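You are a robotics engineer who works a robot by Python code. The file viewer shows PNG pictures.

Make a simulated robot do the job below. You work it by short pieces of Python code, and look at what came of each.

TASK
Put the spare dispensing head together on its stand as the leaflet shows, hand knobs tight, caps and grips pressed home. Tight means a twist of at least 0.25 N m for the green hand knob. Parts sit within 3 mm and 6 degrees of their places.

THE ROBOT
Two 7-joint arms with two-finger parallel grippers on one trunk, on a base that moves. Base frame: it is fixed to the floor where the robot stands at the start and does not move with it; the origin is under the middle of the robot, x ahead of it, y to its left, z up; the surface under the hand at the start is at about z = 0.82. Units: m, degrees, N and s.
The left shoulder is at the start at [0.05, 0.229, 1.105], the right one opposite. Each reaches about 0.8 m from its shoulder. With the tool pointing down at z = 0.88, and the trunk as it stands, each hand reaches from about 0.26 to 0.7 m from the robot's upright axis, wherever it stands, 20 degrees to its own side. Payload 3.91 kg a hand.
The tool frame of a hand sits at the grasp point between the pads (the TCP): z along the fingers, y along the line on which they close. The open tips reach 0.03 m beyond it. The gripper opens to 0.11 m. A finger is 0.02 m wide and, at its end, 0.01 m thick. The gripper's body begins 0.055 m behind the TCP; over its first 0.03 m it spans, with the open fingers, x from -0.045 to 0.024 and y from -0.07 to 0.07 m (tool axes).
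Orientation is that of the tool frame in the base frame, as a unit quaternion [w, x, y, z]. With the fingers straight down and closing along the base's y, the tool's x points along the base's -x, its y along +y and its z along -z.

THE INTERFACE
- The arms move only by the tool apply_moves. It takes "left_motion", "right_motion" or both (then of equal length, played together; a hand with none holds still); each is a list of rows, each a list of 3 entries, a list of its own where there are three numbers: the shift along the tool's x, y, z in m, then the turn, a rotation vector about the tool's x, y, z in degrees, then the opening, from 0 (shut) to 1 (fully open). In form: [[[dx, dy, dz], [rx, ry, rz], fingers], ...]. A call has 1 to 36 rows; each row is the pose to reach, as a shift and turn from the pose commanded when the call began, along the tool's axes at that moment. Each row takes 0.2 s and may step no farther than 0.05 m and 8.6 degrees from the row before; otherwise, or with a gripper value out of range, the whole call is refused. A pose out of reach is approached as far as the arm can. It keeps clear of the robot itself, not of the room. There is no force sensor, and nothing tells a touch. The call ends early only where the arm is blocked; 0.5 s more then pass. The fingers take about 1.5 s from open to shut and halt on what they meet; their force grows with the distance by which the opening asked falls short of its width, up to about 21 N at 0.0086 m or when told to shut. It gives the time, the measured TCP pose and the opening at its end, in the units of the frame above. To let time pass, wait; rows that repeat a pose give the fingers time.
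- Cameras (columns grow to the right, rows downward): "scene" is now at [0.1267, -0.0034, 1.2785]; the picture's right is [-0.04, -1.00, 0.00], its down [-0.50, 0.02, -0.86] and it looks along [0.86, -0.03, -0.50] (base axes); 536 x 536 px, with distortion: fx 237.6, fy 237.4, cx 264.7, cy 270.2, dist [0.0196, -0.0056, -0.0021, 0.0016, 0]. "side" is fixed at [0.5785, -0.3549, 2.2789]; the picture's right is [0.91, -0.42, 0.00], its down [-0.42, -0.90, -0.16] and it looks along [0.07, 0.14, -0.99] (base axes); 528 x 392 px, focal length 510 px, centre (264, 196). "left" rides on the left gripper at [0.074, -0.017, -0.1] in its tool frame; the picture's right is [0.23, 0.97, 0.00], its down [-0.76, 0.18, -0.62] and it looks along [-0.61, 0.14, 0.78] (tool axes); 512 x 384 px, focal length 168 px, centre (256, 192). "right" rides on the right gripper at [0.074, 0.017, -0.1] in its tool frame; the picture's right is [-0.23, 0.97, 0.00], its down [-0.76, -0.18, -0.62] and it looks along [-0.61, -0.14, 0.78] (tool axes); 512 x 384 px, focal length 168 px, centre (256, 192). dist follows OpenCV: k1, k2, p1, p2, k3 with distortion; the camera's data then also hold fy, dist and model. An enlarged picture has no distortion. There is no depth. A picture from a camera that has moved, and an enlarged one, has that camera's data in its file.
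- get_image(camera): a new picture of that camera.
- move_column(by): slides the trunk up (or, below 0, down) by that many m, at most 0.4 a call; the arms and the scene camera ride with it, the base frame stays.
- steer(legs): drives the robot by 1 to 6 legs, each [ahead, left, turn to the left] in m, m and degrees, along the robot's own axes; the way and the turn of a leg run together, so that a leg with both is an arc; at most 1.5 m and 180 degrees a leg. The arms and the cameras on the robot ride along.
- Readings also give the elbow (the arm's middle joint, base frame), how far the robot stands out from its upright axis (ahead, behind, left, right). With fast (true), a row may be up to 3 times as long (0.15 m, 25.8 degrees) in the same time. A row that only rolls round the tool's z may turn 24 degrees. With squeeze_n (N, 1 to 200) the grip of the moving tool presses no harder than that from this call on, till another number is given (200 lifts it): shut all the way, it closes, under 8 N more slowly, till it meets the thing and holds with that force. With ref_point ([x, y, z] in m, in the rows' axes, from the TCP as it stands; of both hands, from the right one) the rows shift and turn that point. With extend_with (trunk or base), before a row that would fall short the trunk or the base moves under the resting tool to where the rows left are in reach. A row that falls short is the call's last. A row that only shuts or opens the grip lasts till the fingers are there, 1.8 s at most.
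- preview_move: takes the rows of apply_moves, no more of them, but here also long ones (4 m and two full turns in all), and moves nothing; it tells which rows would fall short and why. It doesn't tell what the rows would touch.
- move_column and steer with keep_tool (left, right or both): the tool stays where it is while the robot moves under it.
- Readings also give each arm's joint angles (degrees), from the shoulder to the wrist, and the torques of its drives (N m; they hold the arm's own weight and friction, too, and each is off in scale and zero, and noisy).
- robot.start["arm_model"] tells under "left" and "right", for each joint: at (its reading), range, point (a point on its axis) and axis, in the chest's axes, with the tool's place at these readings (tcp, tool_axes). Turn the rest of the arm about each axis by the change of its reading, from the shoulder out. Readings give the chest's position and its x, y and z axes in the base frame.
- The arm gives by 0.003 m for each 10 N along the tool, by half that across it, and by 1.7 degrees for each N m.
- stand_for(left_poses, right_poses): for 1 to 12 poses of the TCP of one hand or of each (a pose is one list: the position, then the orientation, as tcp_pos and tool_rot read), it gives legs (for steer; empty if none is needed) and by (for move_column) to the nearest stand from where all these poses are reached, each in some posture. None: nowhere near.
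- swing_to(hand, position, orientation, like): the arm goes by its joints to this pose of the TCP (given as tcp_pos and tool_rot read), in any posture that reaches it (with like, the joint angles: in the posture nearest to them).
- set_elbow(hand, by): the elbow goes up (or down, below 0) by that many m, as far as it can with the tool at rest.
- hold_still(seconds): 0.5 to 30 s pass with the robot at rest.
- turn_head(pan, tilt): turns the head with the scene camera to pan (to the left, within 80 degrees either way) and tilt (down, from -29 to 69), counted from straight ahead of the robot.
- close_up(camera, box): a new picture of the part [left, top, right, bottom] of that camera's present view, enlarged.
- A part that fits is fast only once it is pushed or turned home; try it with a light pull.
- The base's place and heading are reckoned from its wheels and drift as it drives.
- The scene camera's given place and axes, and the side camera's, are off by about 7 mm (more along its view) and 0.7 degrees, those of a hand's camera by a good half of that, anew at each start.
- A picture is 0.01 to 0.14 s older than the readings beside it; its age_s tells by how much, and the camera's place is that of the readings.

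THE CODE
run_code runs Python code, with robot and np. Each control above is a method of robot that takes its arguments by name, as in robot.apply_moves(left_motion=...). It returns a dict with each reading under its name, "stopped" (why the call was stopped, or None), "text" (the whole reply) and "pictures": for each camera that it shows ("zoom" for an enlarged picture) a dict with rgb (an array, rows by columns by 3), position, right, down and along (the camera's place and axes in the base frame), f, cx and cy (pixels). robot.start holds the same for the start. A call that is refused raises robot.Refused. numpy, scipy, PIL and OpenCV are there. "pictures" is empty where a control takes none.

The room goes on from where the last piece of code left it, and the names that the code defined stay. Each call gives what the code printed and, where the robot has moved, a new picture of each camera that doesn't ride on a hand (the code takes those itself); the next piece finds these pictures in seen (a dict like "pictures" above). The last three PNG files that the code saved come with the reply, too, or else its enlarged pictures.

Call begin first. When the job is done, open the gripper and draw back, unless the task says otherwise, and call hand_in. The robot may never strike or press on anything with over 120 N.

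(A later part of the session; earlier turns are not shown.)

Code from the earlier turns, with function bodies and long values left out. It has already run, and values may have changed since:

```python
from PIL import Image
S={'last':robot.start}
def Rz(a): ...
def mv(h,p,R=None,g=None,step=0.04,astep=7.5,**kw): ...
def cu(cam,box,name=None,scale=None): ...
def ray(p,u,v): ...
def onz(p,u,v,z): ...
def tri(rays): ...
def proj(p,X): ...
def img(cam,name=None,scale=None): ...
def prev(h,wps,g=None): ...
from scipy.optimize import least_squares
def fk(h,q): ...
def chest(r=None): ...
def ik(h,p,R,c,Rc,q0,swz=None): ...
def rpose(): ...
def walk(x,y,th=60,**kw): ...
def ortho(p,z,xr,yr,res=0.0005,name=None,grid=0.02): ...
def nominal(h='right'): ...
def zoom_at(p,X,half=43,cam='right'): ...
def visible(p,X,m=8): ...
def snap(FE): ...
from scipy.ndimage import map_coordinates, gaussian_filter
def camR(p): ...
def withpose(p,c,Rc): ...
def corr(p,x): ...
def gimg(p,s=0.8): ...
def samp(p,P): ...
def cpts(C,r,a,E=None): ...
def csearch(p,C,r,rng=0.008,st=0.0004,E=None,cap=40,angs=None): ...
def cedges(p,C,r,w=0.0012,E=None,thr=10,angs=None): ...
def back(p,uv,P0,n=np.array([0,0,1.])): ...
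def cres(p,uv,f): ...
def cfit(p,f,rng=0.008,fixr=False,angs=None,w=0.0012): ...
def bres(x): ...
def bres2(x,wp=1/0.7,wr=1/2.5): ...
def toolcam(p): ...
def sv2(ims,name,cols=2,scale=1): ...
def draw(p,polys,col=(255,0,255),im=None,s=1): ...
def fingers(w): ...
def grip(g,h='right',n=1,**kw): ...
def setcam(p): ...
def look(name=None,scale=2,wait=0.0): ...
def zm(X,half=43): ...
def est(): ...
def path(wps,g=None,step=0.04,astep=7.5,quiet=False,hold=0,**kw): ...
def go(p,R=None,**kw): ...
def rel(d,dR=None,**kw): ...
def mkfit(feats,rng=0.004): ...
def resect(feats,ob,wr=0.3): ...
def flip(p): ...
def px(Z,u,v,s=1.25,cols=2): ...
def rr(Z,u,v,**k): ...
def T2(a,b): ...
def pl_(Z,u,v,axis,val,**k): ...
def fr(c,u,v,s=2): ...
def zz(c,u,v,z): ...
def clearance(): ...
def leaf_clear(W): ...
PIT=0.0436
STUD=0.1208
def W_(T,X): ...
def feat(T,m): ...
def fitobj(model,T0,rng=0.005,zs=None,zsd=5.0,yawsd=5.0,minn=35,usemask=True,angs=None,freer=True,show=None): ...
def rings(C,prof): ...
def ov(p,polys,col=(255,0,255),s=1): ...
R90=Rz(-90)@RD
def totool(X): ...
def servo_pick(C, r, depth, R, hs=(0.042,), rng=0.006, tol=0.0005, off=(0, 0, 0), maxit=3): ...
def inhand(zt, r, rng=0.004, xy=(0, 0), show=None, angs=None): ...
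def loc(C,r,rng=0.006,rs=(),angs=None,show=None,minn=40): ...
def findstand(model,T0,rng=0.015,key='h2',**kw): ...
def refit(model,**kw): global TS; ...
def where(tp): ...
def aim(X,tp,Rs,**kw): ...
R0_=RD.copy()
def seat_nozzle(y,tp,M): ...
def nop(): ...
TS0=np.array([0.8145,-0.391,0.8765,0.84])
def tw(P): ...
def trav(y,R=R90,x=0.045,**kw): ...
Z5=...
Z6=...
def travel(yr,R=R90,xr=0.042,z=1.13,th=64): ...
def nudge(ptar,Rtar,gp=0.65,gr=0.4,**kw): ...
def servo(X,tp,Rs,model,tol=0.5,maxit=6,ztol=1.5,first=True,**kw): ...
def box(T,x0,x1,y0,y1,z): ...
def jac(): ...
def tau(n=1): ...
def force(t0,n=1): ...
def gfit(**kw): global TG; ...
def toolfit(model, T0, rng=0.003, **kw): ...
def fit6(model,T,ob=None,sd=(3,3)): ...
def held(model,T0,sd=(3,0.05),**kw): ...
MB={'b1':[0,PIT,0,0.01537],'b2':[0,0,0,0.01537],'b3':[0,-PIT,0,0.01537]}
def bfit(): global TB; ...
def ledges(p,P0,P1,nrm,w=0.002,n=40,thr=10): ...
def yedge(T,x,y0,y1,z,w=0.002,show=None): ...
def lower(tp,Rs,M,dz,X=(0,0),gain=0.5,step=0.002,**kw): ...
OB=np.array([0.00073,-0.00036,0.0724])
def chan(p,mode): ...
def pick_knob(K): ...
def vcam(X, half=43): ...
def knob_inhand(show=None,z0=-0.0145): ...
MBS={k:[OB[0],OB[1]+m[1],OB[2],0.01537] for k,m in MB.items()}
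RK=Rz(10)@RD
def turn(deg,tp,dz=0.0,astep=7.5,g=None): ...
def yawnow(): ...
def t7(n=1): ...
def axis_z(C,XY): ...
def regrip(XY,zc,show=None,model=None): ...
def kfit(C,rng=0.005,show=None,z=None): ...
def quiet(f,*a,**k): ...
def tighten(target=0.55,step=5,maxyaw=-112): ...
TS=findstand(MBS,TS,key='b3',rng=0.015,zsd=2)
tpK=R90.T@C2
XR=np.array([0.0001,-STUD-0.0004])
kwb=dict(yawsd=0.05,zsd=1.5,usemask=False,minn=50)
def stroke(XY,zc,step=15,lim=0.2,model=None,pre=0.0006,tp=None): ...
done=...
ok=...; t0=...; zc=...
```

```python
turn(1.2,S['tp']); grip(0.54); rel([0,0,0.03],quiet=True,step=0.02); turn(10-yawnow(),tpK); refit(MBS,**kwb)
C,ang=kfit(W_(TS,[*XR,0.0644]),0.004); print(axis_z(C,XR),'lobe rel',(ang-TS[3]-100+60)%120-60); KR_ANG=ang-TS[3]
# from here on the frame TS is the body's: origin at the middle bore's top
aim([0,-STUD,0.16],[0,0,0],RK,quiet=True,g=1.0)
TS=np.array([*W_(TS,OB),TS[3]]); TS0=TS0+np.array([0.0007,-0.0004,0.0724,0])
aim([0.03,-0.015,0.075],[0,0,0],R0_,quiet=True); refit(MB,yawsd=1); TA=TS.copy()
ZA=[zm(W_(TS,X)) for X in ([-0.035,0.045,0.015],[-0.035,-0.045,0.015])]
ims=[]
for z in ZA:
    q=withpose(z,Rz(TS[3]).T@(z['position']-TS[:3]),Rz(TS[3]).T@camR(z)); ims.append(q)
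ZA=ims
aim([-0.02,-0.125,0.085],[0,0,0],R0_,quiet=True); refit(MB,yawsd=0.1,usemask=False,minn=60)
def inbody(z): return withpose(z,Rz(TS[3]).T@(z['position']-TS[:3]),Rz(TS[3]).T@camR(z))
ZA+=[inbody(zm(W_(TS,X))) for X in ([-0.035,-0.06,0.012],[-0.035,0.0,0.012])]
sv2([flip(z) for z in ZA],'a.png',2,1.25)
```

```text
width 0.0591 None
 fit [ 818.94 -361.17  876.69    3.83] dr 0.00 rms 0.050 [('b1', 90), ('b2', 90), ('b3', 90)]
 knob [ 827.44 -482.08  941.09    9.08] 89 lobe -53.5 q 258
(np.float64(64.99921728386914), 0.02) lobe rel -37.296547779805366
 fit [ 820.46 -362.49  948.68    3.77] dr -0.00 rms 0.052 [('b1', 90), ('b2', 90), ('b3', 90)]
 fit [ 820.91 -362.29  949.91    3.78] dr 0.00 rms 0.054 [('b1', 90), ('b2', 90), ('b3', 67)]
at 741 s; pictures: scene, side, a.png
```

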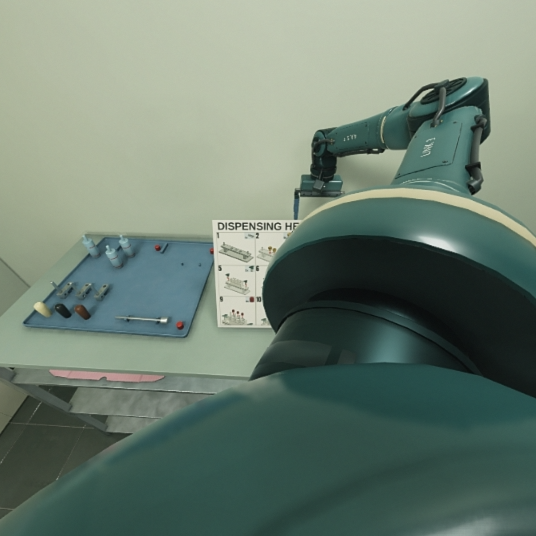

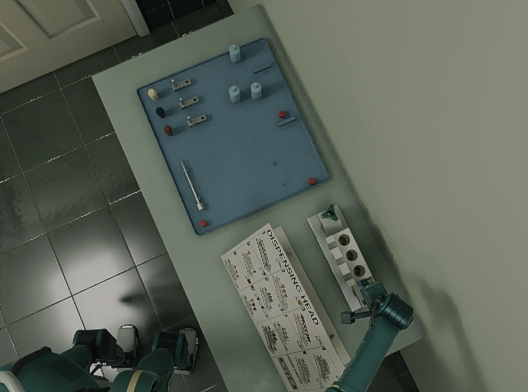

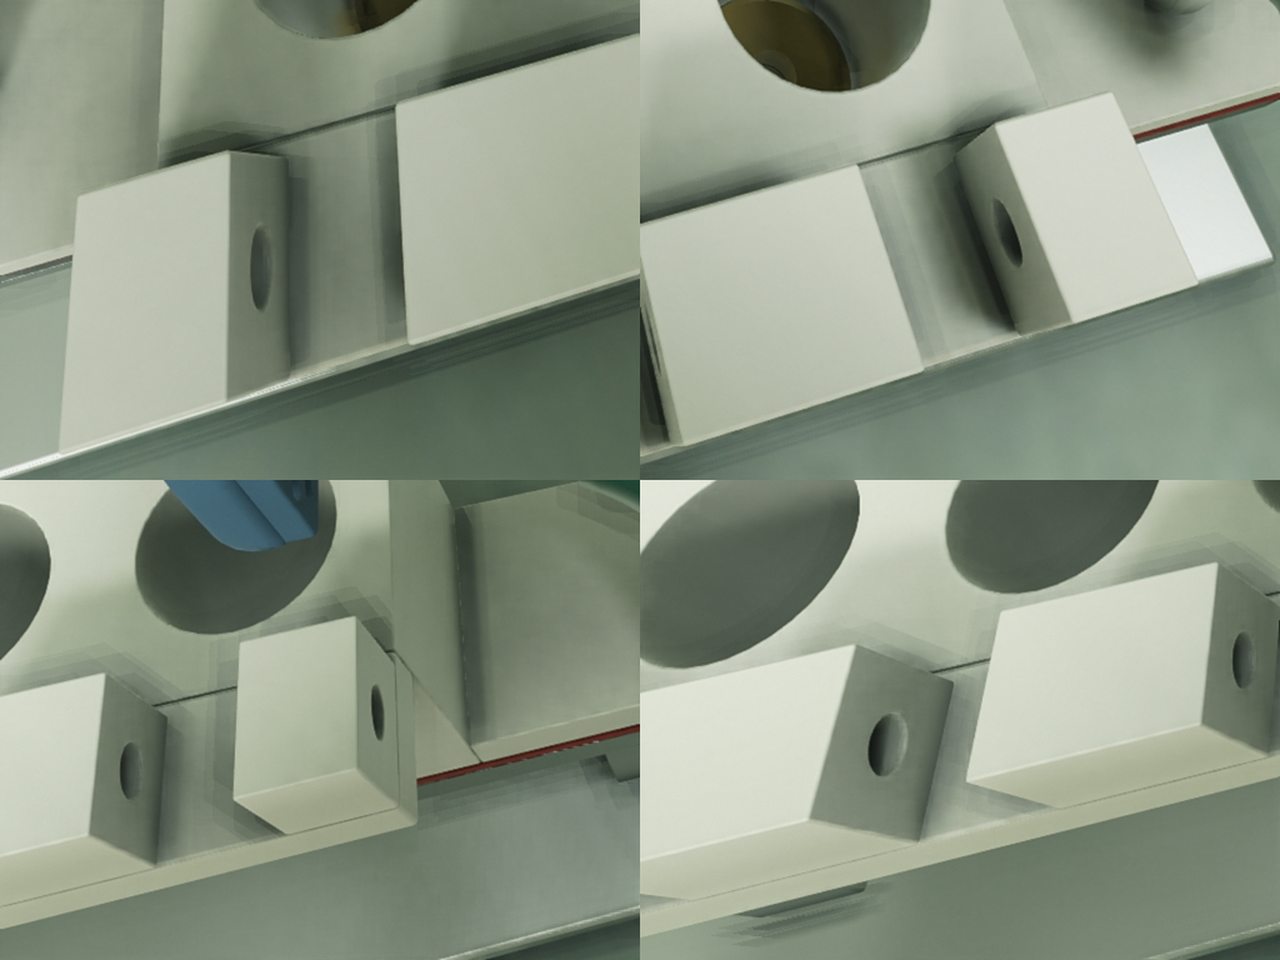

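```python
pr=[((1113,92),(355,618)),((997,123),(241,643)),((1071,322),(234,798)),((1198,284),(357,770)),((858,165),(104,674)),((924,371),(89,836))]
for a,b in pr: print(T2(rr(ZA,*a),rr(ZA,*b)))
zt=21.0
for uv in ((79,196),(229,151),(226,400),(59,452),(396,104),(409,345),(675,447),(856,645),(809,819),(1002,612),(966,781)): print(uv,pl_(ZA,*uv,2,zt))
EXZ=(np.array([1.,0,0]),np.array([0,0,1.]))
for i,y in ((3,9.2),(3,-34.4),(2,-34.4),(2,-67.3),(0,52.8),(1,-52.8)):
    C=np.array([-0.0365,y/1000,0.011]); C,s=csearch(ZA[i],C,0.0034,0.002,0.0002,E=EXZ); uv=cedges(ZA[i],C,0.0034,0.001,E=EXZ,thr=6); Q=back(ZA[i],uv,C,np.array([0,1.,0]))*1000
    s=least_squares(lambda u:np.hypot(Q[:,0]-u[0],Q[:,2]-u[1])-u[2],[C[0]*1000,C[2]*1000,3.4],loss='cauchy',f_scale=0.1); print('hole',y,s.x.round(2),len(Q))
print('lever hole',T2(rr(Z5,190,598),rr(Z6,211,637)),T2(rr(Z5,863,581),rr(Z6,870,601)))
print('post top',T2(rr(Z5,474,845),rr(Z6,385,807)),T2(rr(Z5,1042,875),rr(Z6,957,884)))
for n,a,b in (('armL',(127,555),(150,622)),('armR',(202,533),(218,569)),('blkNL',(306,937),(341,930)),('blkNR',(390,905),(415,862)),('blkFL',(222,788),(260,812)),('blkFR',(317,758),(338,749))): print(n,T2(rr(Z5,*a),rr(Z6,*b)))
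```

```text
(array([-26.1, -67.3,  21.8]), 0.1)
(array([-25.9, -52.4,  21.9]), 0.16)
(array([-45.2, -52.1,  21.4]), 0.07)
(array([-45.4, -67.1,  21.6]), 0.01)
(array([-26.1, -35. ,  22. ]), 0.06)
(array([-45.5, -35. ,  21.4]), 0.04)
(79, 196) [-25.9  67.4  21. ]
(229, 151) [-25.8  52.4  21. ]
(226, 400) [-45.3  52.3  21. ]
(59, 452) [-45.2  67.4  21. ]
(396, 104) [-25.8  35.1  21. ]
(409, 345) [-45.4  35.1  21. ]
(675, 447) [-45.3  -7.8  21. ]
(856, 645) [-25.8   9.   21. ]
(809, 819) [-45.1   9.   21. ]
(1002, 612) [-25.8  -8.2  21. ]
(966, 781) [-45.1  -8.1  21. ]
hole 9.2 [-35.38  10.2    3.51] 83
hole -34.4 [-35.2    9.67   3.43] 85
hole -34.4 [-35.19   9.68   3.44] 89
hole -67.3 [-35.64  11.03   3.5 ] 90
hole 52.8 [-35.62   8.7    3.56] 86
hole -52.8 [-35.55   8.81   3.53] 88
lever hole (array([598. , 153.6, 847.2]), 0.31) (array([597.2, 213.1, 846.9]), 0.19)
post top (array([562.3, 152.8, 895.9]), 0.4) (array([561.7, 212.5, 895.7]), 0.15)
armL (array([606.4, 161.4, 847.2]), 0.05)
armR (array([606.7, 145.7, 846.5]), 0.18)
blkNL (array([552.7, 160.8, 849.5]), 0.21)
blkNR (array([552.7, 144.8, 847.4]), 0.25)
blkFL (array([572.1, 161.8, 845.1]), 0.34)
blkFR (array([572. , 145.4, 848.2]), 0.16)
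at 741 s; pictures: none, as the robot has not moved
```

```python
trav(0.20,R0_)
go(tw([0.74,0.19,1.04]),R0_,g=1.0,quiet=True); P1=look('a.png',2)
go(tw([0.74,0.17,1.04]),R90,quiet=True); P2=look('b.png',2)
```

```text
robot [0.0263, 0.1968, 66.9] stop None
at 751 s; pictures: scene, side, a.png, b.png
```

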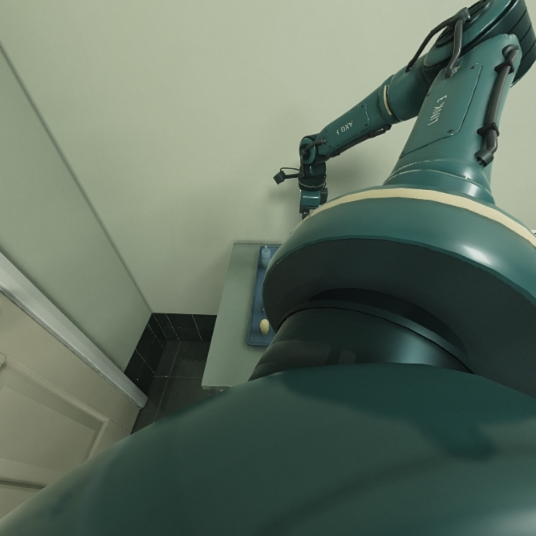

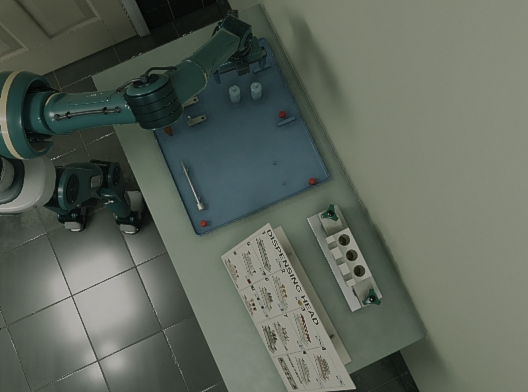

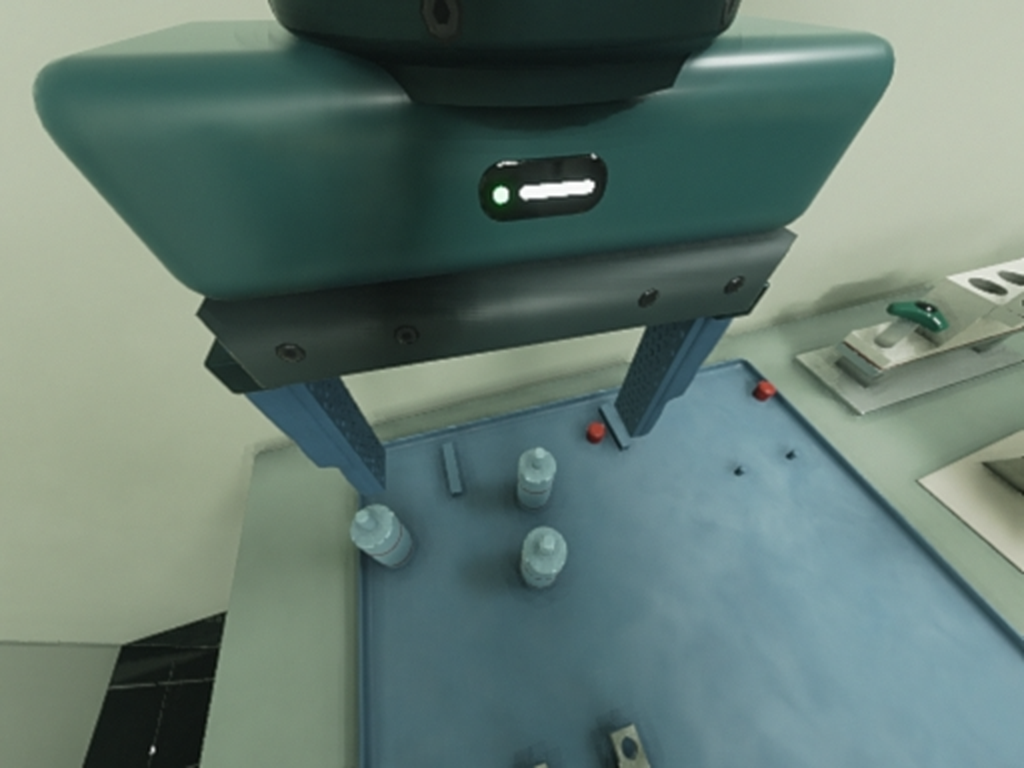

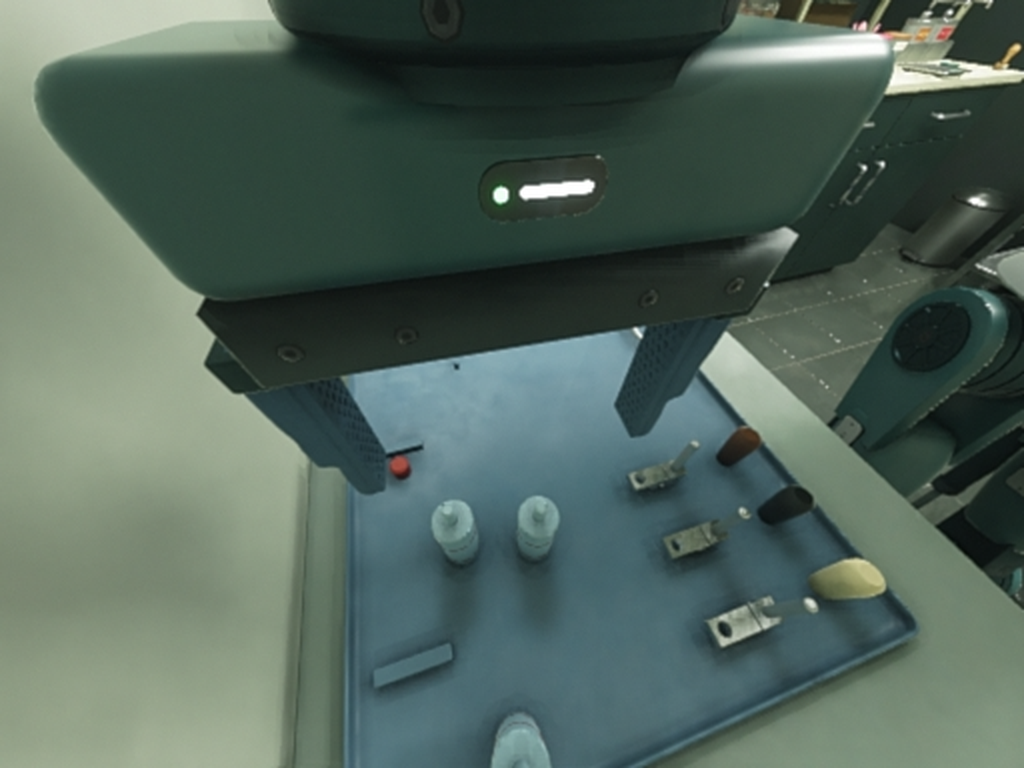

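```python
pa=T2(fr(P1,548,541),fr(P2,541,508)); pb=T2(fr(P1,540,454),fr(P2,449,508)); print(pa,pb)
def untw(P):
    d=Rz(TS0[3]-TS[3])@(np.array(P)-TS[:3]); return np.array([TS0[0]+d[0],TS0[1]+d[1],P[2]])
zt=(pa[0][2]+pb[0][2])/2000
PP=[untw(pa[0]/1000),untw(pb[0]/1000),untw(zz(P1,362,516,zt))]; print(PP)
for n,uv in (('brown',(748,436)),('black',(802,497)),('cream',(872,578))): print(n,untw(zz(P2,*uv,0.885)).round(3))
print('cap',T2(fr(P1,597,430),fr(P2,400,464)), untw(zz(P1,766,388,0.845)))
A=pa[0]/1000
go(A+[0,-0.04,0.09],R0_,quiet=True); look(); z1=zm(A-[0,0,0.035],50)
go(A+[-0.03,0.0,0.075],R0_,quiet=True); look(); z2=zm(A-[0,0,0.035],50)
PR=[(3.5,0),(4.8,-1.3),(4.8,-20),(13.7,-20),(14.7,-21),(14.7,-45),(14.7,-82),(14.7,-90)]
g1=cfit(z1,[*A,0.0036],0.004,w=0.0007)[0]; g2=cfit(z2,[*A,0.0036],0.004,w=0.0007)[0]; print(g1*1000,g2*1000)
sv2([flip(z1),flip(z2),ov(z1,rings(g1[:3],PR)),ov(z2,rings(g2[:3],PR))],'a.png',2,1.25)
```

```text
(array([693.7, 196.4, 922.7]), 1.14) (array([752.7, 183.7, 924.1]), 0.01)
[array([0.71680054, 0.17307206, 0.9227    ]), array([0.77507196, 0.15736438, 0.9241    ]), array([0.76486815, 0.28435439, 0.923     ])]
brown [0.51  0.155 0.885]
black [0.508 0.213 0.885]
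cream [0.507 0.273 0.885]
cap (array([800.3, 103.9, 851.3]), 0.18) [ 0.81918746 -0.13998794  0.845     ]
[692.94865716 195.19385702 922.7          4.60342264] [692.78390003 195.11262875 922.7          3.45593008]
at 755 s; pictures: scene, side, a.png
```

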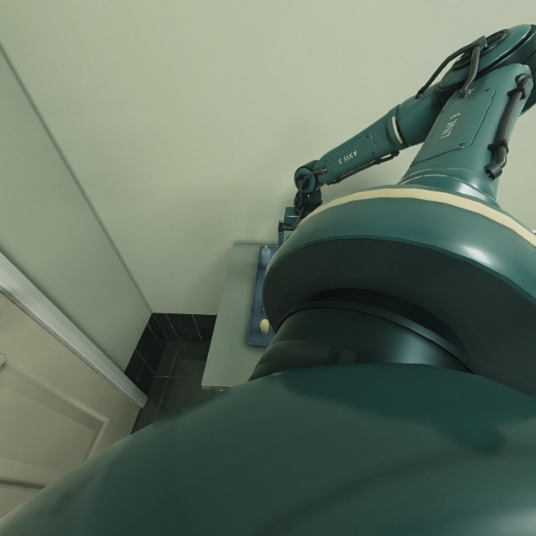

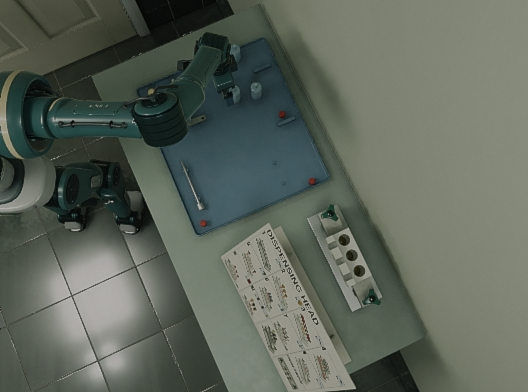

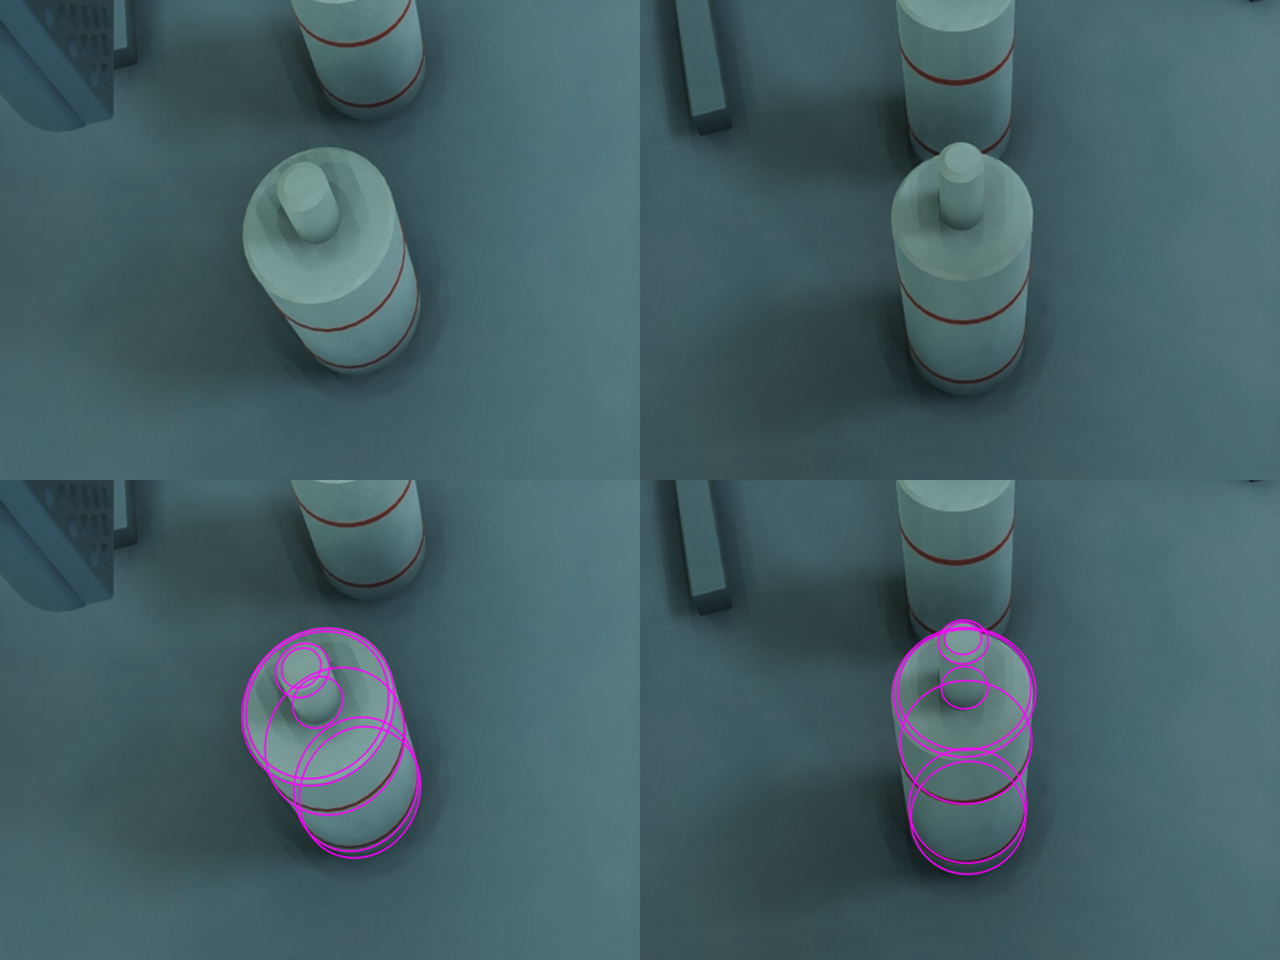

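```python
def ringpts(p,C,r,half=62,w=0.004):
    a=np.asarray(p['rgb']).astype(float); red=gaussian_filter(np.clip((a[...,0]-a[...,1])/(a.sum(-1)+20)+0.03,0,1),0.7)
    d=p['position']-np.array(C); a0=np.arctan2(d[1],d[0]); an=a0+np.radians(np.arange(-half,half+1,3.)); t=np.linspace(-w,w,81)
    P=cpts(C,r+t[None,:]+0*an[:,None],an[:,None]+0*t[None,:]); uv=proj(p,P)-0.5
    v=map_coordinates(red,[uv[...,1],uv[...,0]],order=1,mode='constant'); out=[]
    for i in range(len(an)):
        k=v[i].argmax()
        if v[i,k]<0.04 or k<4 or k>76: continue
        ww=np.clip(v[i]-0.5*v[i,k],0,None); ww[np.abs(np.arange(81)-k)>10]=0
        out.append(proj(p,cpts(C,np.array(r+(ww*t).sum()/ww.sum()),np.array(an[i]))))
    return np.array(out).reshape(-1,2)
for z,g in ((z1,g1),(z2,g2)):
    C=g[:3]; U=[ringpts(z,C+[0,0,h],0.0147) for h in (-0.044,-0.081)]
    ut=cedges(z,C,0.0035,0.0006,thr=3)
    def f(x):
        return np.concatenate([cres(z,U[i],[x[0]/1e3,x[1]/1e3,C[2]+x[2+i]/1e3,x[4]/1e3]) for i in range(2)]+[cres(z,ut,[x[0]/1e3,x[1]/1e3,C[2],x[5]/1e3])])
    s=least_squares(f,[C[0]*1e3,C[1]*1e3,-44,-81,14.7,3.5],loss='cauchy',f_scale=0.1); print(s.x.round(2),[len(u) for u in U],len(ut),np.median(np.abs(s.fun)))
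nop()
```

```text
[693.58 195.19 -43.55 -80.77  14.77   3.05] [35, 18] 34 0.01937668955241667
[693.16 195.49 -44.64 -81.92  14.81   3.3 ] [39, 32] 64 0.0394451262036629
at 755 s; pictures: n.png
```

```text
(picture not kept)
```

```python
RZ=(-0.0443,-0.0815); RR=0.01478
def pfit(C,z=None,show=None,rng=0.004,sep=False):
    C=np.array(C,float); z=z or zm(C-[0,0,0.05],50); out=[]
    for w in (rng,0.002):
        U=[ringpts(z,C+[0,0,h],RR,w=w) for h in RZ]
        if len(U[0])<12:
            Image.fromarray(flip(z).astype('uint8')).save('fail.png'); raise RuntimeError('piston lost')
        s=least_squares(lambda x:np.concatenate([cres(z,U[i],[x[0]/1e3,x[1]/1e3,C[2]+RZ[i],RR]) for i in range(2)]),C[:2]*1e3,loss='cauchy',f_scale=0.3); C[:2]=s.x/1e3
    for i in range(2):
        if len(U[i])>8: out.append(least_squares(lambda x:cres(z,U[i],[x[0]/1e3,x[1]/1e3,C[2]+RZ[i],RR]),C[:2]*1e3,loss='cauchy',f_scale=0.1).x)
    print(' piston',(C*1e3).round(2),[len(u) for u in U],np.round(out,2).tolist())
    if show: Image.fromarray(ov(z,rings(C,[(3.4,0),(14.6,-21),(14.78,-44.3),(14.78,-81.5)]))).save(show)
    return (C,np.array(out)/1e3) if sep else C
def pcoarse(C):
    z=zm(C-[0,0,0.04],60); c,s=csearch(z,C+[0,0,-0.021],0.0146,0.012,0.0005); return c+[0,0,0.021]
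def pick_piston(C,R,dep=0.012):
    C=np.array([C[0],C[1],0.9227])
    go(C+[0,0,0.075],R,g=0.25,quiet=True); look(); C=pfit(pcoarse(C))
    go(C+[0,0,0.04],R,quiet=True); look(); C=pfit(C)
    go(C+[0,0,dep],R,quiet=True,step=0.015)
    for i in range(4):
        look(); C=pfit(C); e=C+[0,0,dep]-est()[0]; print('  resid',(e*1000).round(2))
        if np.abs(e[:2]).max()<0.0006 and abs(e[2])<0.001 or i==3: break
        nudge(C+[0,0,dep],R)
    zt=dep-e[2]
    pin_hand(zt); grip(0.0,squeeze_n=15); look(); pin_hand(zt)
    rel([0,0,0.03],step=0.01,quiet=True); look(); pin_hand(zt,'a.png')
    return zt
def pin_hand(zt,show=None):
    z=vcam([0,0,-zt-0.05],50); C,o=pfit([0,0,-zt],z=z,show=show,sep=True)
    d=(o[1]-o[0])/(RZ[0]-RZ[1]); bot=np.array([*(o[1]+d*0.012),-zt-0.094]); 
    return R90.T@bot,np.degrees(d)
ztP=pick_piston(tw(PP[0]),R0_)
```

```text
piston [693.18 195.56 922.7 ] [34, 20] [[693.18, 195.56], [693.19, 195.58]]
 piston [693.93 195.51 922.7 ] [40, 31] [[693.95, 195.55], [693.92, 195.44]]
 piston [694.43 196.26 922.7 ] [42, 37] [[694.44, 196.25], [694.41, 196.29]]
  resid [ 0.79  0.2  -2.63]
 piston [693.59 197.09 922.7 ] [42, 38] [[693.55, 197.07], [693.63, 197.11]]
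  resid [1.08 1.06 0.84]
 piston [692.81 196.23 922.7 ] [42, 37] [[692.8, 196.25], [692.82, 196.2]]
  resid [ 0.31  0.99 -0.43]
 piston [693.88 196.29 922.7 ] [42, 37] [[693.89, 196.28], [693.86, 196.32]]
  resid [ 0.14  1.03 -0.71]
 piston [  0.78  -0.16 -12.71] [42, 37] [[0.82, -0.17], [0.72, -0.14]]
width 0.0084 None
 piston [  0.31  -0.24 -12.71] [42, 37] [[0.21, -0.26], [0.46, -0.24]]
 piston [  0.3   -0.25 -12.71] [42, 38] [[0.19, -0.26], [0.44, -0.24]]
at 762 s; pictures: scene, side, a.png
```

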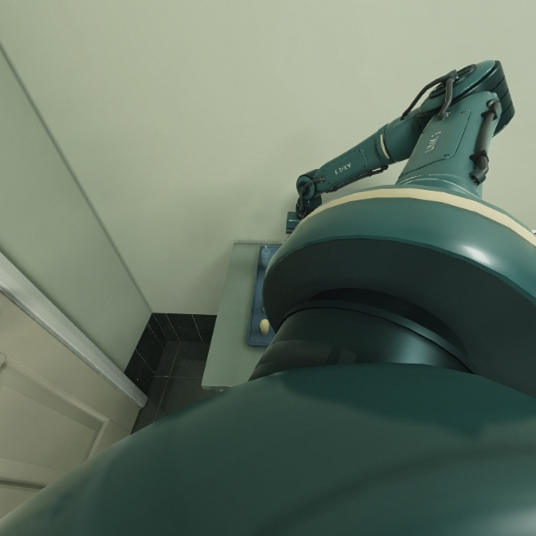

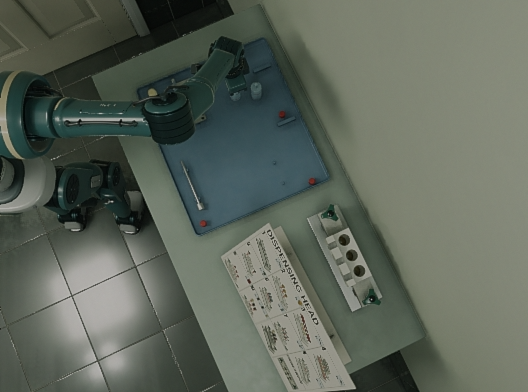

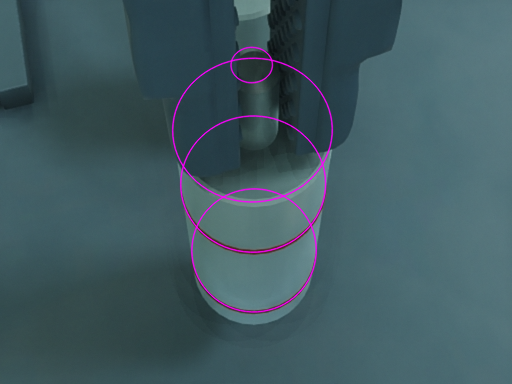

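```python
def seg(a,b): return (np.array(a,float)/1e3,np.array(b,float)/1e3)
LZ=21.5
LUGS=[(-67.3,-52.3),(-35.0,-8.6),(8.6,35.0),(52.3,67.3)]
BE={}
for i,(a,b) in enumerate(LUGS):
    BE['f%d'%i]=seg([-45.3,a+1.5,LZ],[-45.3,b-1.5,LZ]); BE['r%d'%i]=seg([-25.9,a+1.5,LZ],[-25.9,b-1.5,LZ])
    BE['a%d'%i]=seg([-43.5,a,LZ],[-27.5,a,LZ]); BE['b%d'%i]=seg([-43.5,b,LZ],[-27.5,b,LZ])
for i,(a,b) in enumerate(((-63,-22),(-22,22),(22,63))): BE['k%d'%i]=seg([24,a,0],[24,b,0])
BE['sl']=seg([-22,65.7,0],[22,65.7,0]); BE['sr']=seg([-22,-65.7,0],[22,-65.7,0])
def tiles(pts,half=43):
    # zooms that cover the given world points
    Z=[]; idx=[]
    for P in pts:
        for j,z in enumerate(Z):
            uv=proj(z,P)
            if (uv[:,0]>12).all() and (uv[:,0]<500).all() and (uv[:,1]>12).all() and (uv[:,1]<372).all(): idx.append(j); break
        else: Z.append(zm(P.mean(0),half)); idx.append(len(Z)-1)
    return Z,idx
def line_obs(z,A,B,wpx=10,thr=6,n=None):
    a,b=proj(z,A),proj(z,B); L=np.linalg.norm(b-a); n=n or int(np.clip(L/6,5,25)); t=(b-a)/L; nr=np.array([-t[1],t[0]])
    s=np.linspace(0,1,n); o=np.arange(-wpx,wpx+0.01,0.5); g=gimg(z); v=0
    for sh in (-2,0,2):
        uv=a+(b-a)*s[:,None,None]+nr*o[None,:,None]+t*sh-0.5
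        v=v+np.stack([map_coordinates(g[...,i],[uv[...,1],uv[...,0]],order=1,mode='nearest') for i in range(3)],-1)/3
    ok=((uv[...,0]>1)&(uv[...,0]<510)&(uv[...,1]>1)&(uv[...,1]<382)).all(1)
    gr=np.linalg.norm(v[:,2:]-v[:,:-2],axis=-1); out=[]
    for i in range(n):
        k=gr[i].argmax()
        if not ok[i] or k<2 or k>len(gr[i])-3 or gr[i,k]*3<thr: continue
        lo=max(0,k-4); ww=np.clip(gr[i,lo:k+5]-0.6*gr[i,k],0,None); kk=(ww*np.arange(lo,lo+len(ww))).sum()/ww.sum()
        out.append(a+(b-a)*s[i]+nr*np.interp(kk+1,np.arange(len(o)),o))
    return np.array(out).reshape(-1,2)
def lres(z,uv,A,B):
    a,b=proj(z,A),proj(z,B); t=(b-a)/np.linalg.norm(b-a); return (uv-a)@np.array([-t[1],t[0]])
def inview(P):
    c=S['full']; uv=proj(c,P)
    if ((P-c['position'])@c['along']<0.02).any(): return False
    return bool(((uv[:,0]>4)&(uv[:,0]<508)&(uv[:,1]>4)&(uv[:,1]<238-0.165*uv[:,0]+22)).all())
def efit(E,T0,zsd=1.5,yawsd=0.1,wpx=(16,6),show=None,Z=None,verbose=False,dof=None):
    T0=np.array(T0,float); T=T0.copy()
    ks=[k for k in E if Z is not None or inview(np.array([W_(T,E[k][0]),W_(T,E[k][1])]))]
    if Z is None: Z,idx=tiles([np.array([W_(T,E[k][0]),W_(T,E[k][1])]) for k in ks])
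    else: idx=[0]*len(ks)
    for w in wpx:
        ob=[(k,Z[j],line_obs(Z[j],W_(T,E[k][0]),W_(T,E[k][1]),w)) for k,j in zip(ks,idx)]; ob=[o for o in ob if len(o[2])>=3]
        def f(x):
            Tx=T0+x*[1e-3,1e-3,1e-3,1]
            return np.concatenate([lres(z,uv,W_(Tx,E[k][0]),W_(Tx,E[k][1])) for k,z,uv in ob]+[[x[2]/zsd*3,x[3]/yawsd*3]])
        x=(T-T0)*[1e3,1e3,1e3,1]
        for fs in ((4,1.2) if w>8 else (1.0,)):
            def rho(zz):
                o=np.array([np.log1p(zz),1/(1+zz),-1/(1+zz)**2]); o[0,-2:]=zz[-2:]; o[1,-2:]=1; o[2,-2:]=0; return o
            s=least_squares(f,x,loss=rho,f_scale=fs); x=s.x
        T=T0+x*[1e-3,1e-3,1e-3,1]
    r=s.fun[:-2]; print(' efit',(T*[1e3,1e3,1e3,1]).round(2),'inl %d/%d'%((np.abs(r)<1.5).sum(),len(r)))
    if verbose: print({k:(round(float(np.median(lres(z,uv,W_(T,E[k][0]),W_(T,E[k][1])))),1),len(uv)) for k,z,uv in ob})
    if show: sv2([ov(z,[[W_(T,E[k][0]),W_(T,E[k][1])] for k in ks]) for z in Z[:6]],show,min(3,len(Z)))
    S['inl']=(np.abs(r)<1.5).sum()
    return T
trav(-0.33,R0_)
tpP,tilt=pin_hand(ztP); print(tpP*1000,tilt)
aim([0.0,-PIT,0.06],tpP,R0_); look()
TS=findstand(MB,TS,key='b2',rng=0.012,zsd=2,usemask=False,minn=60)
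T_=efit(BE,TS,show='a.png',verbose=True,yawsd=1)
```

```text
robot [0.0392, -0.3402, 66.7] stop None
robot [0.0483, -0.3322, 66.9] stop None
 piston [  0.21  -0.27 -12.71] [42, 42] [[0.13, -0.28], [0.29, -0.27]]
[ -0.26037545   0.33907708 106.71352928] [0.24723911 0.025348  ]
-> [ 823.5 -406.1 1116.6] err [-1.4  1.4  0.5] ang [ 0.3 -0.1  0. ] w 0.0081 elb z 1.3503
 fit [ 824.78 -349.35  949.73    4.76] dr -0.01 rms 0.048 [('b1', 90), ('b2', 90), ('b3', 63)]
 efit [ 824.69 -349.3   949.4     4.66] inl 258/273
{'f0': (-0.0, 8), 'r0': (0.9, 8), 'a0': (0.4, 12), 'b0': (-0.9, 5), 'f1': (-0.3, 18), 'r1': (1.1, 17), 'a1': (1.1, 13), 'b1': (-0.8, 13), 'f2': (-0.6, 18), 'r2': (1.2, 18), 'a2': (0.3, 14), 'b2': (-0.8, 14), 'f3': (1.6, 9), 'r3': (0.7, 10), 'a3': (0.5, 14), 'b3': (-0.2, 15), 'k0': (-0.3, 14), 'k1': (-0.3, 25), 'k2': (-0.5, 25), 'sr': (3.8, 3)}
at 770 s; pictures: scene, side, a.png
```

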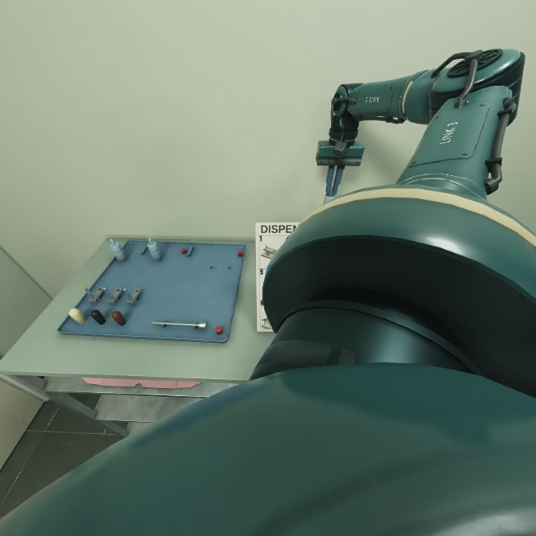

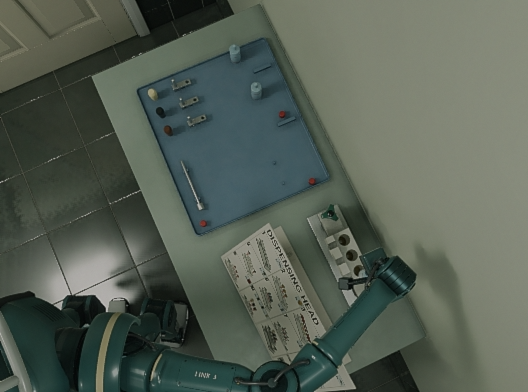

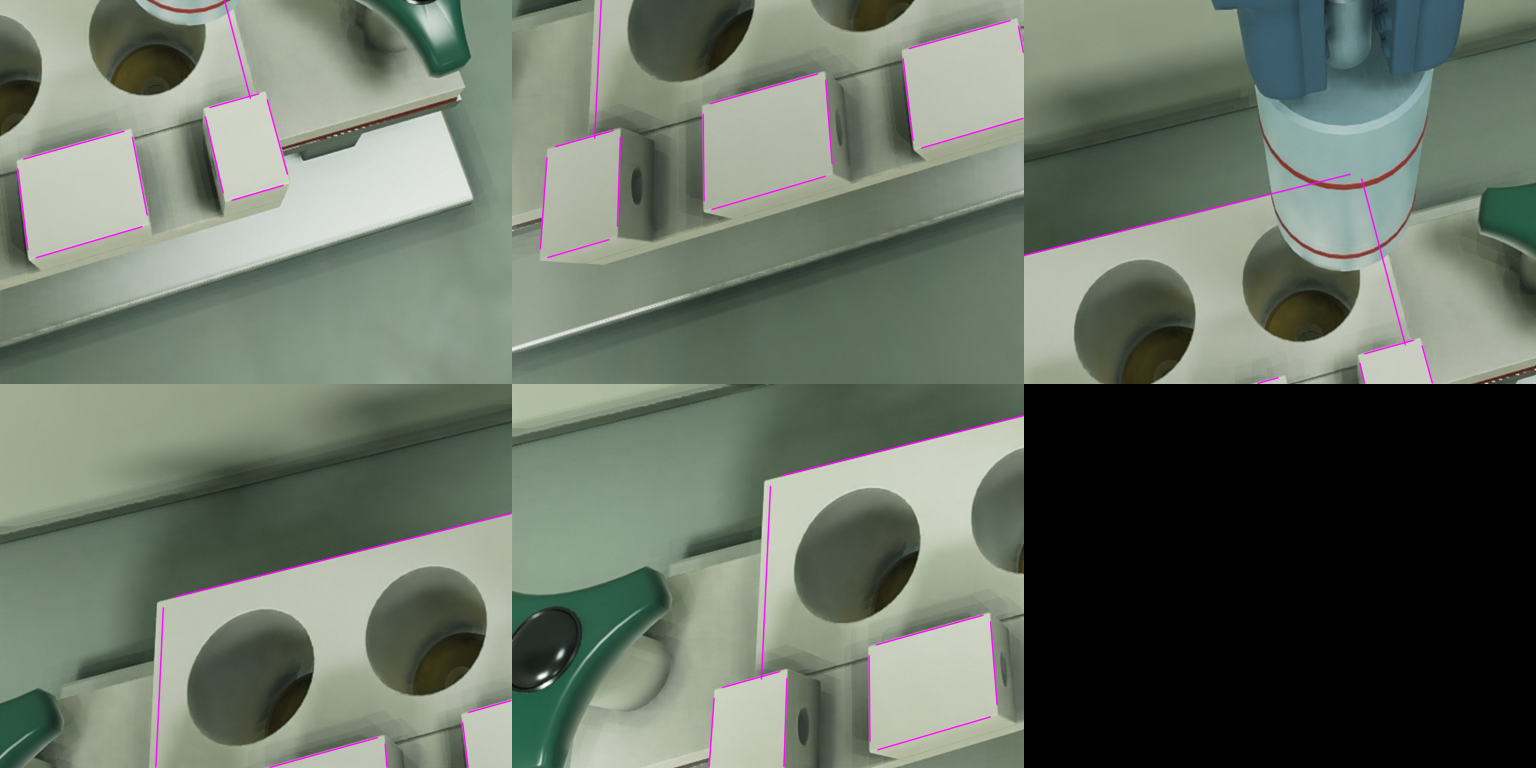

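```python
BE['sl']=seg([-22,67.2,0],[22,67.2,0]); BE['sr']=seg([-22,-67.2,0],[22,-67.2,0])
_refit_c=refit
def refit(model,**kw):
    global TS
    if isinstance(next(iter(model.values())),tuple):
        look(); T=efit(model,TS,**kw)
        if S['inl']<60: look('fail.png',1); raise RuntimeError('body lost')
        TS=T; return T
    return _refit_c(model,**kw)
def insert_piston(y):
    global t0
    tp,tilt=pin_hand(ztP)
    aim([0,y,0.02],tp,R0_,quiet=True); refit(BE)
    quiet(servo,[0,y,0.003],tp,R0_,BE,tol=0.45); print('start',where(tp).round(2))
    t0=tau(2)
    for dz in (0.004,0.004,0.006,0.010,0.015,0.012,0.007,0.003,0.0015,0.0015,0.0015,0.0015):
        f=quiet(lower,tp,R0_,BE,dz,X=(0,y*1000),gain=0.5,step=0.003); w=where(tp); print(w.round(2),f)
        if f[2]<-6: break
    return tp
tp=insert_piston(-PIT); look('a.png',2)
```

```text
piston [  0.19  -0.28 -12.71] [42, 42] [[0.11, -0.29], [0.26, -0.28]]
 efit [ 823.7  -350.16  948.93    4.64] inl 320/362
start [ -0.3  -43.25   2.95]
[ -0.12 -43.93  -0.18] [ 5.  -0.3 -3.1]
[ -0.31 -44.3   -3.55] [ 4.5 -1.  -2.6]
[  0.54 -43.09  -9.75] [-2.2 -0.7  0.2]
[ -0.85 -42.95 -20.07] [-1.7 -0.4  0.6]
[ -0.37 -44.01 -35.67] [-1.1 -0.9 -0.7]
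[-3.000e-02 -4.380e+01 -4.585e+01] [ 2.7 -3.6 -3.5]
[ -0.09 -43.76 -53.57] [ 4.4 -0.9 -3.7]
[ -0.31 -43.66 -57.44] [ 2.4 -3.9 -3.3]
[ -0.34 -43.75 -57.64] [ 1.  -1.5 -1.6]
[ -0.26 -43.85 -57.9 ] [ 2.3 -1.6 -5.2]
[ -0.23 -43.85 -57.92] [ 1.3 -2.  -6.3]
at 781 s; pictures: scene, side, a.png
```

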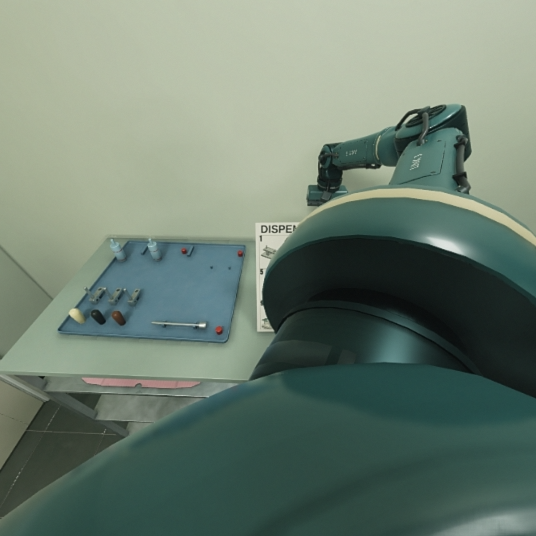

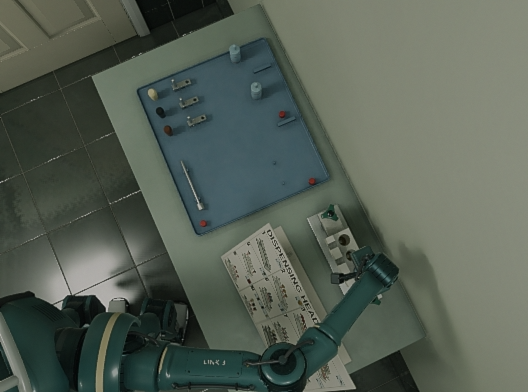

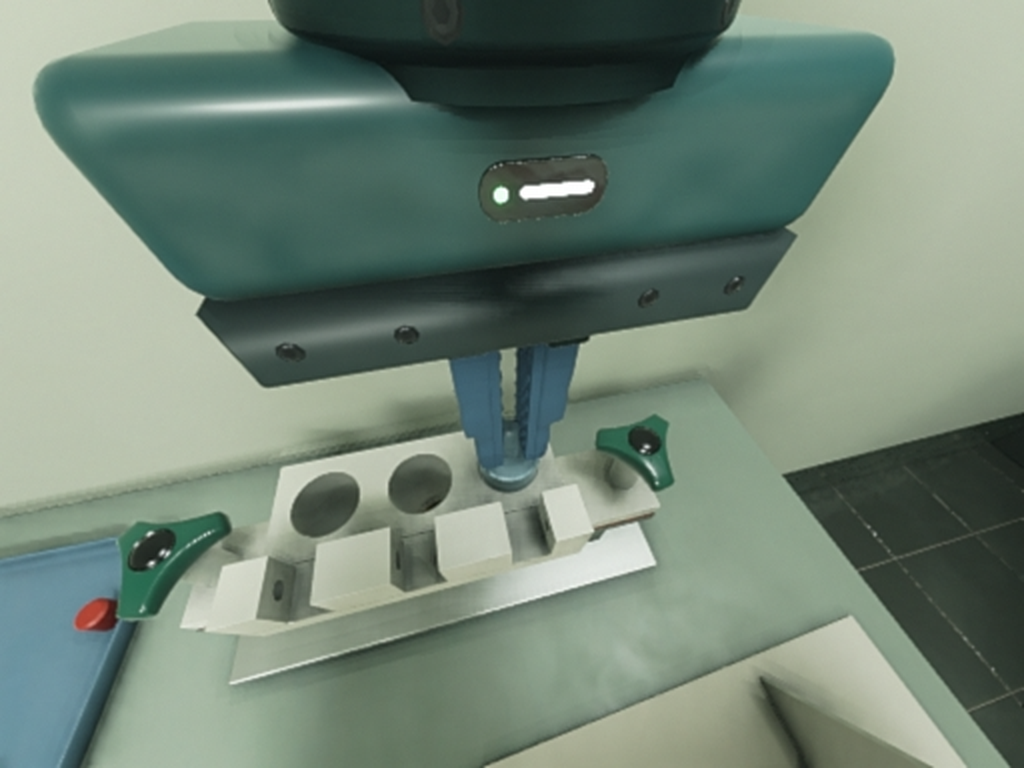

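```python
rel([0,0,0.001],quiet=True); grip(0.2); rel([0,0,0.04],quiet=True,step=0.02); refit(BE)
z=inbody(zm(W_(TS,[0,-PIT,0.02]))); Image.fromarray(ov(z,rings([0,-PIT,0.036],[(3.4,0),(14.6,-21)]))).save('b.png')
trav(0.20,R0_)
ztP=quiet(pick_piston,tw(PP[1]),R0_); print(S['last']['right_gripper_width'],pin_hand(ztP))
```

```text
width 0.0223 None
 efit [ 824.82 -349.24  950.33    4.46] inl 388/405
robot [0.0025, 0.186, 68.3] stop None
robot [0.0234, 0.1858, 68.3] stop None
 piston [  0.1    0.86 -11.1 ] [42, 38] [[0.06, 0.8], [0.16, 0.92]]
0.0079 (array([0.00095235, 0.00019625, 0.10510289]), array([0.16331534, 0.17258906]))
at 795 s; pictures: scene, side, b.png, a.png
```

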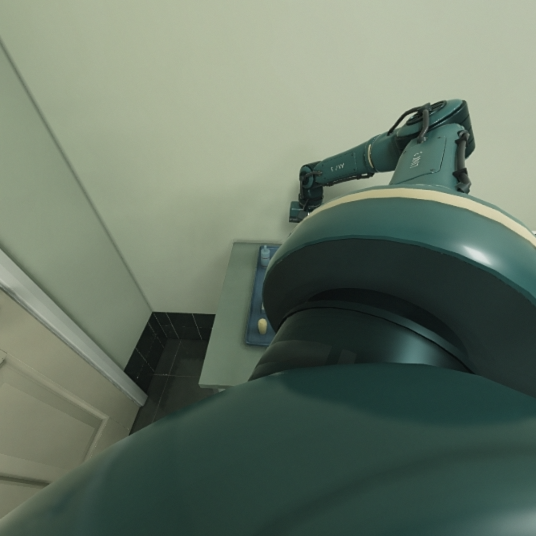

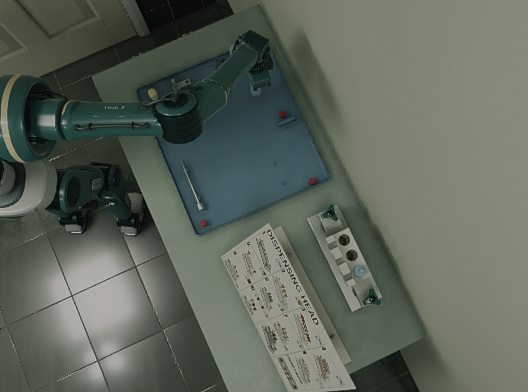

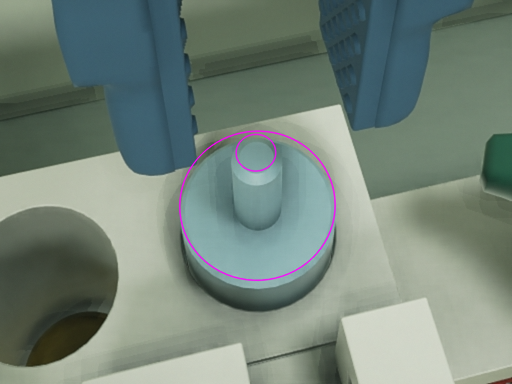

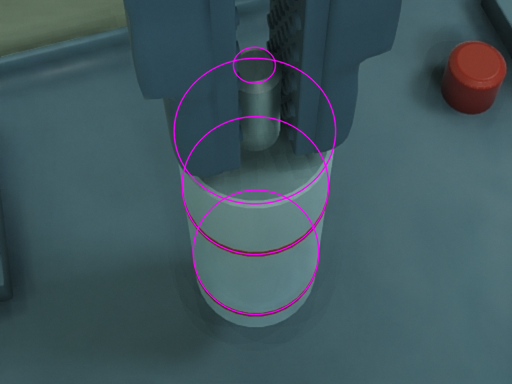

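```python
def travel(yr,R=R90,xr=0.042,z=1.13,th=64):
    p,Rn=est()
    if p[2]<z-0.06: go([p[0],p[1],z-0.05],quiet=True)
    y0=rpose()[1]; x=TS[0]-0.04-np.radians(TS[3]-TS0[3])*(y0-0.07-TS[1])
    go([x,y0-0.07,z],R,quiet=True)
    d=abs(yr-y0)
    walk(xr-(0.004 if d>0.15 else 0),yr,th)
    if xr-rpose()[0]>0.012 or xr-rpose()[0]<-0.008: walk(xr,rpose()[1],rpose()[2])
    look()
def ecoarse(E,T,rng=0.016,st=0.0007,z=None):
    ks=[k for k in E if inview(np.array([W_(T,E[k][0]),W_(T,E[k][1])]))]
    P=[];N=[]
    for k in ks:
        A,B=W_(T,E[k][0]),W_(T,E[k][1]); t=(B-A)/np.linalg.norm(B-A)
        for s in np.linspace(0,1,max(3,int(np.linalg.norm(B-A)/0.004))): P.append(A+(B-A)*s); N.append(np.cross(t,[0,0,1.]))
    P=np.array(P);N=np.array(N); uv=proj(S['full'],P); half=max(np.ptp(uv[:,0])/2,np.ptp(uv[:,1])/1.5)+20
    z=z or zm(P.mean(0),int(min(half,200))); o=np.arange(-rng,rng+1e-9,st); O=np.stack([*np.meshgrid(o,o,indexing='ij'),np.zeros((len(o),len(o)))],-1)[:,:,None,:]
    A,ok=samp(z,O+P+N*0.0008); B,ok2=samp(z,O+P-N*0.0008); sc=(np.minimum(np.linalg.norm(A-B,axis=-1),25)*ok*ok2).mean(-1)
    i,j=np.unravel_index(sc.argmax(),sc.shape); T=np.array(T); T[0]+=o[i]; T[1]+=o[j]; print(' coarse',round(o[i]*1e3,1),round(o[j]*1e3,1),round(sc.max(),1)); return T
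def findbody():
    global TS
    look(); T=ecoarse(BE,TS); T=efit(BE,T,yawsd=1.5); T=efit(BE,T,yawsd=1.5,wpx=(6,))
    if S['inl']<100: look('fail.png',1); raise RuntimeError('body not found')
    TS=T
nop()
trav(-0.31,R0_)
tpP,tilt=pin_hand(ztP); aim([0.0,0,0.06],tpP,R0_); findbody()
tp=insert_piston(0)
```

```text
robot [0.0357, -0.3164, 67.7] stop None
robot [0.0497, -0.3179, 67.8] stop None
 piston [  0.05   0.86 -11.1 ] [42, 42] [[0.02, 0.8], [0.08, 0.91]]
-> [ 825.8 -349.3 1115.4] err [-0.3 -0.4  3. ] ang [ 0.1  0.1 -0.3] w 0.0079 elb z 1.3373
 coarse -1.3 7.1 22.0
 efit [ 823.67 -341.98  949.78    5.16] inl 302/315
 efit [ 823.66 -341.98  949.76    5.16] inl 302/315
 piston [  0.03   0.83 -11.1 ] [42, 42] [[0.01, 0.77], [0.06, 0.88]]
 efit [ 825.2  -341.09  950.44    5.13] inl 334/349
start [-0.34 -0.1   3.69]
[-0.66  0.75 -0.42] [-0.7 -1.2 -0.1]
[-0.69  0.69 -4.62] [-2.1 -1.3  0.5]
[ -0.94   0.95 -11.22] [-0.2 -0.3 -0.4]
[ -0.2    0.31 -21.05] [1.4 0.2 0.1]
[-1.000e-01 -1.000e-02 -3.659e+01] [-3.4 -1.8  1.3]
[ -0.18   0.17 -47.93] [ 1.9  0.2 -0.3]
[ -0.59   0.32 -54.69] [-0.7  2.4  1.3]
[ -0.22   0.09 -57.66] [0.  1.8 0.4]
[ -0.32   0.09 -58.39] [-0.1 -0.6 -0.4]
[ -0.28   0.14 -58.4 ] [ 0.1 -1.2 -2.1]
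[ -0.25   0.16 -58.43] [ 0.2 -0.7 -3.6]
[ -0.15   0.18 -58.46] [-1.1 -0.7 -4.9]
at 814 s; pictures: scene, side, n.png
```

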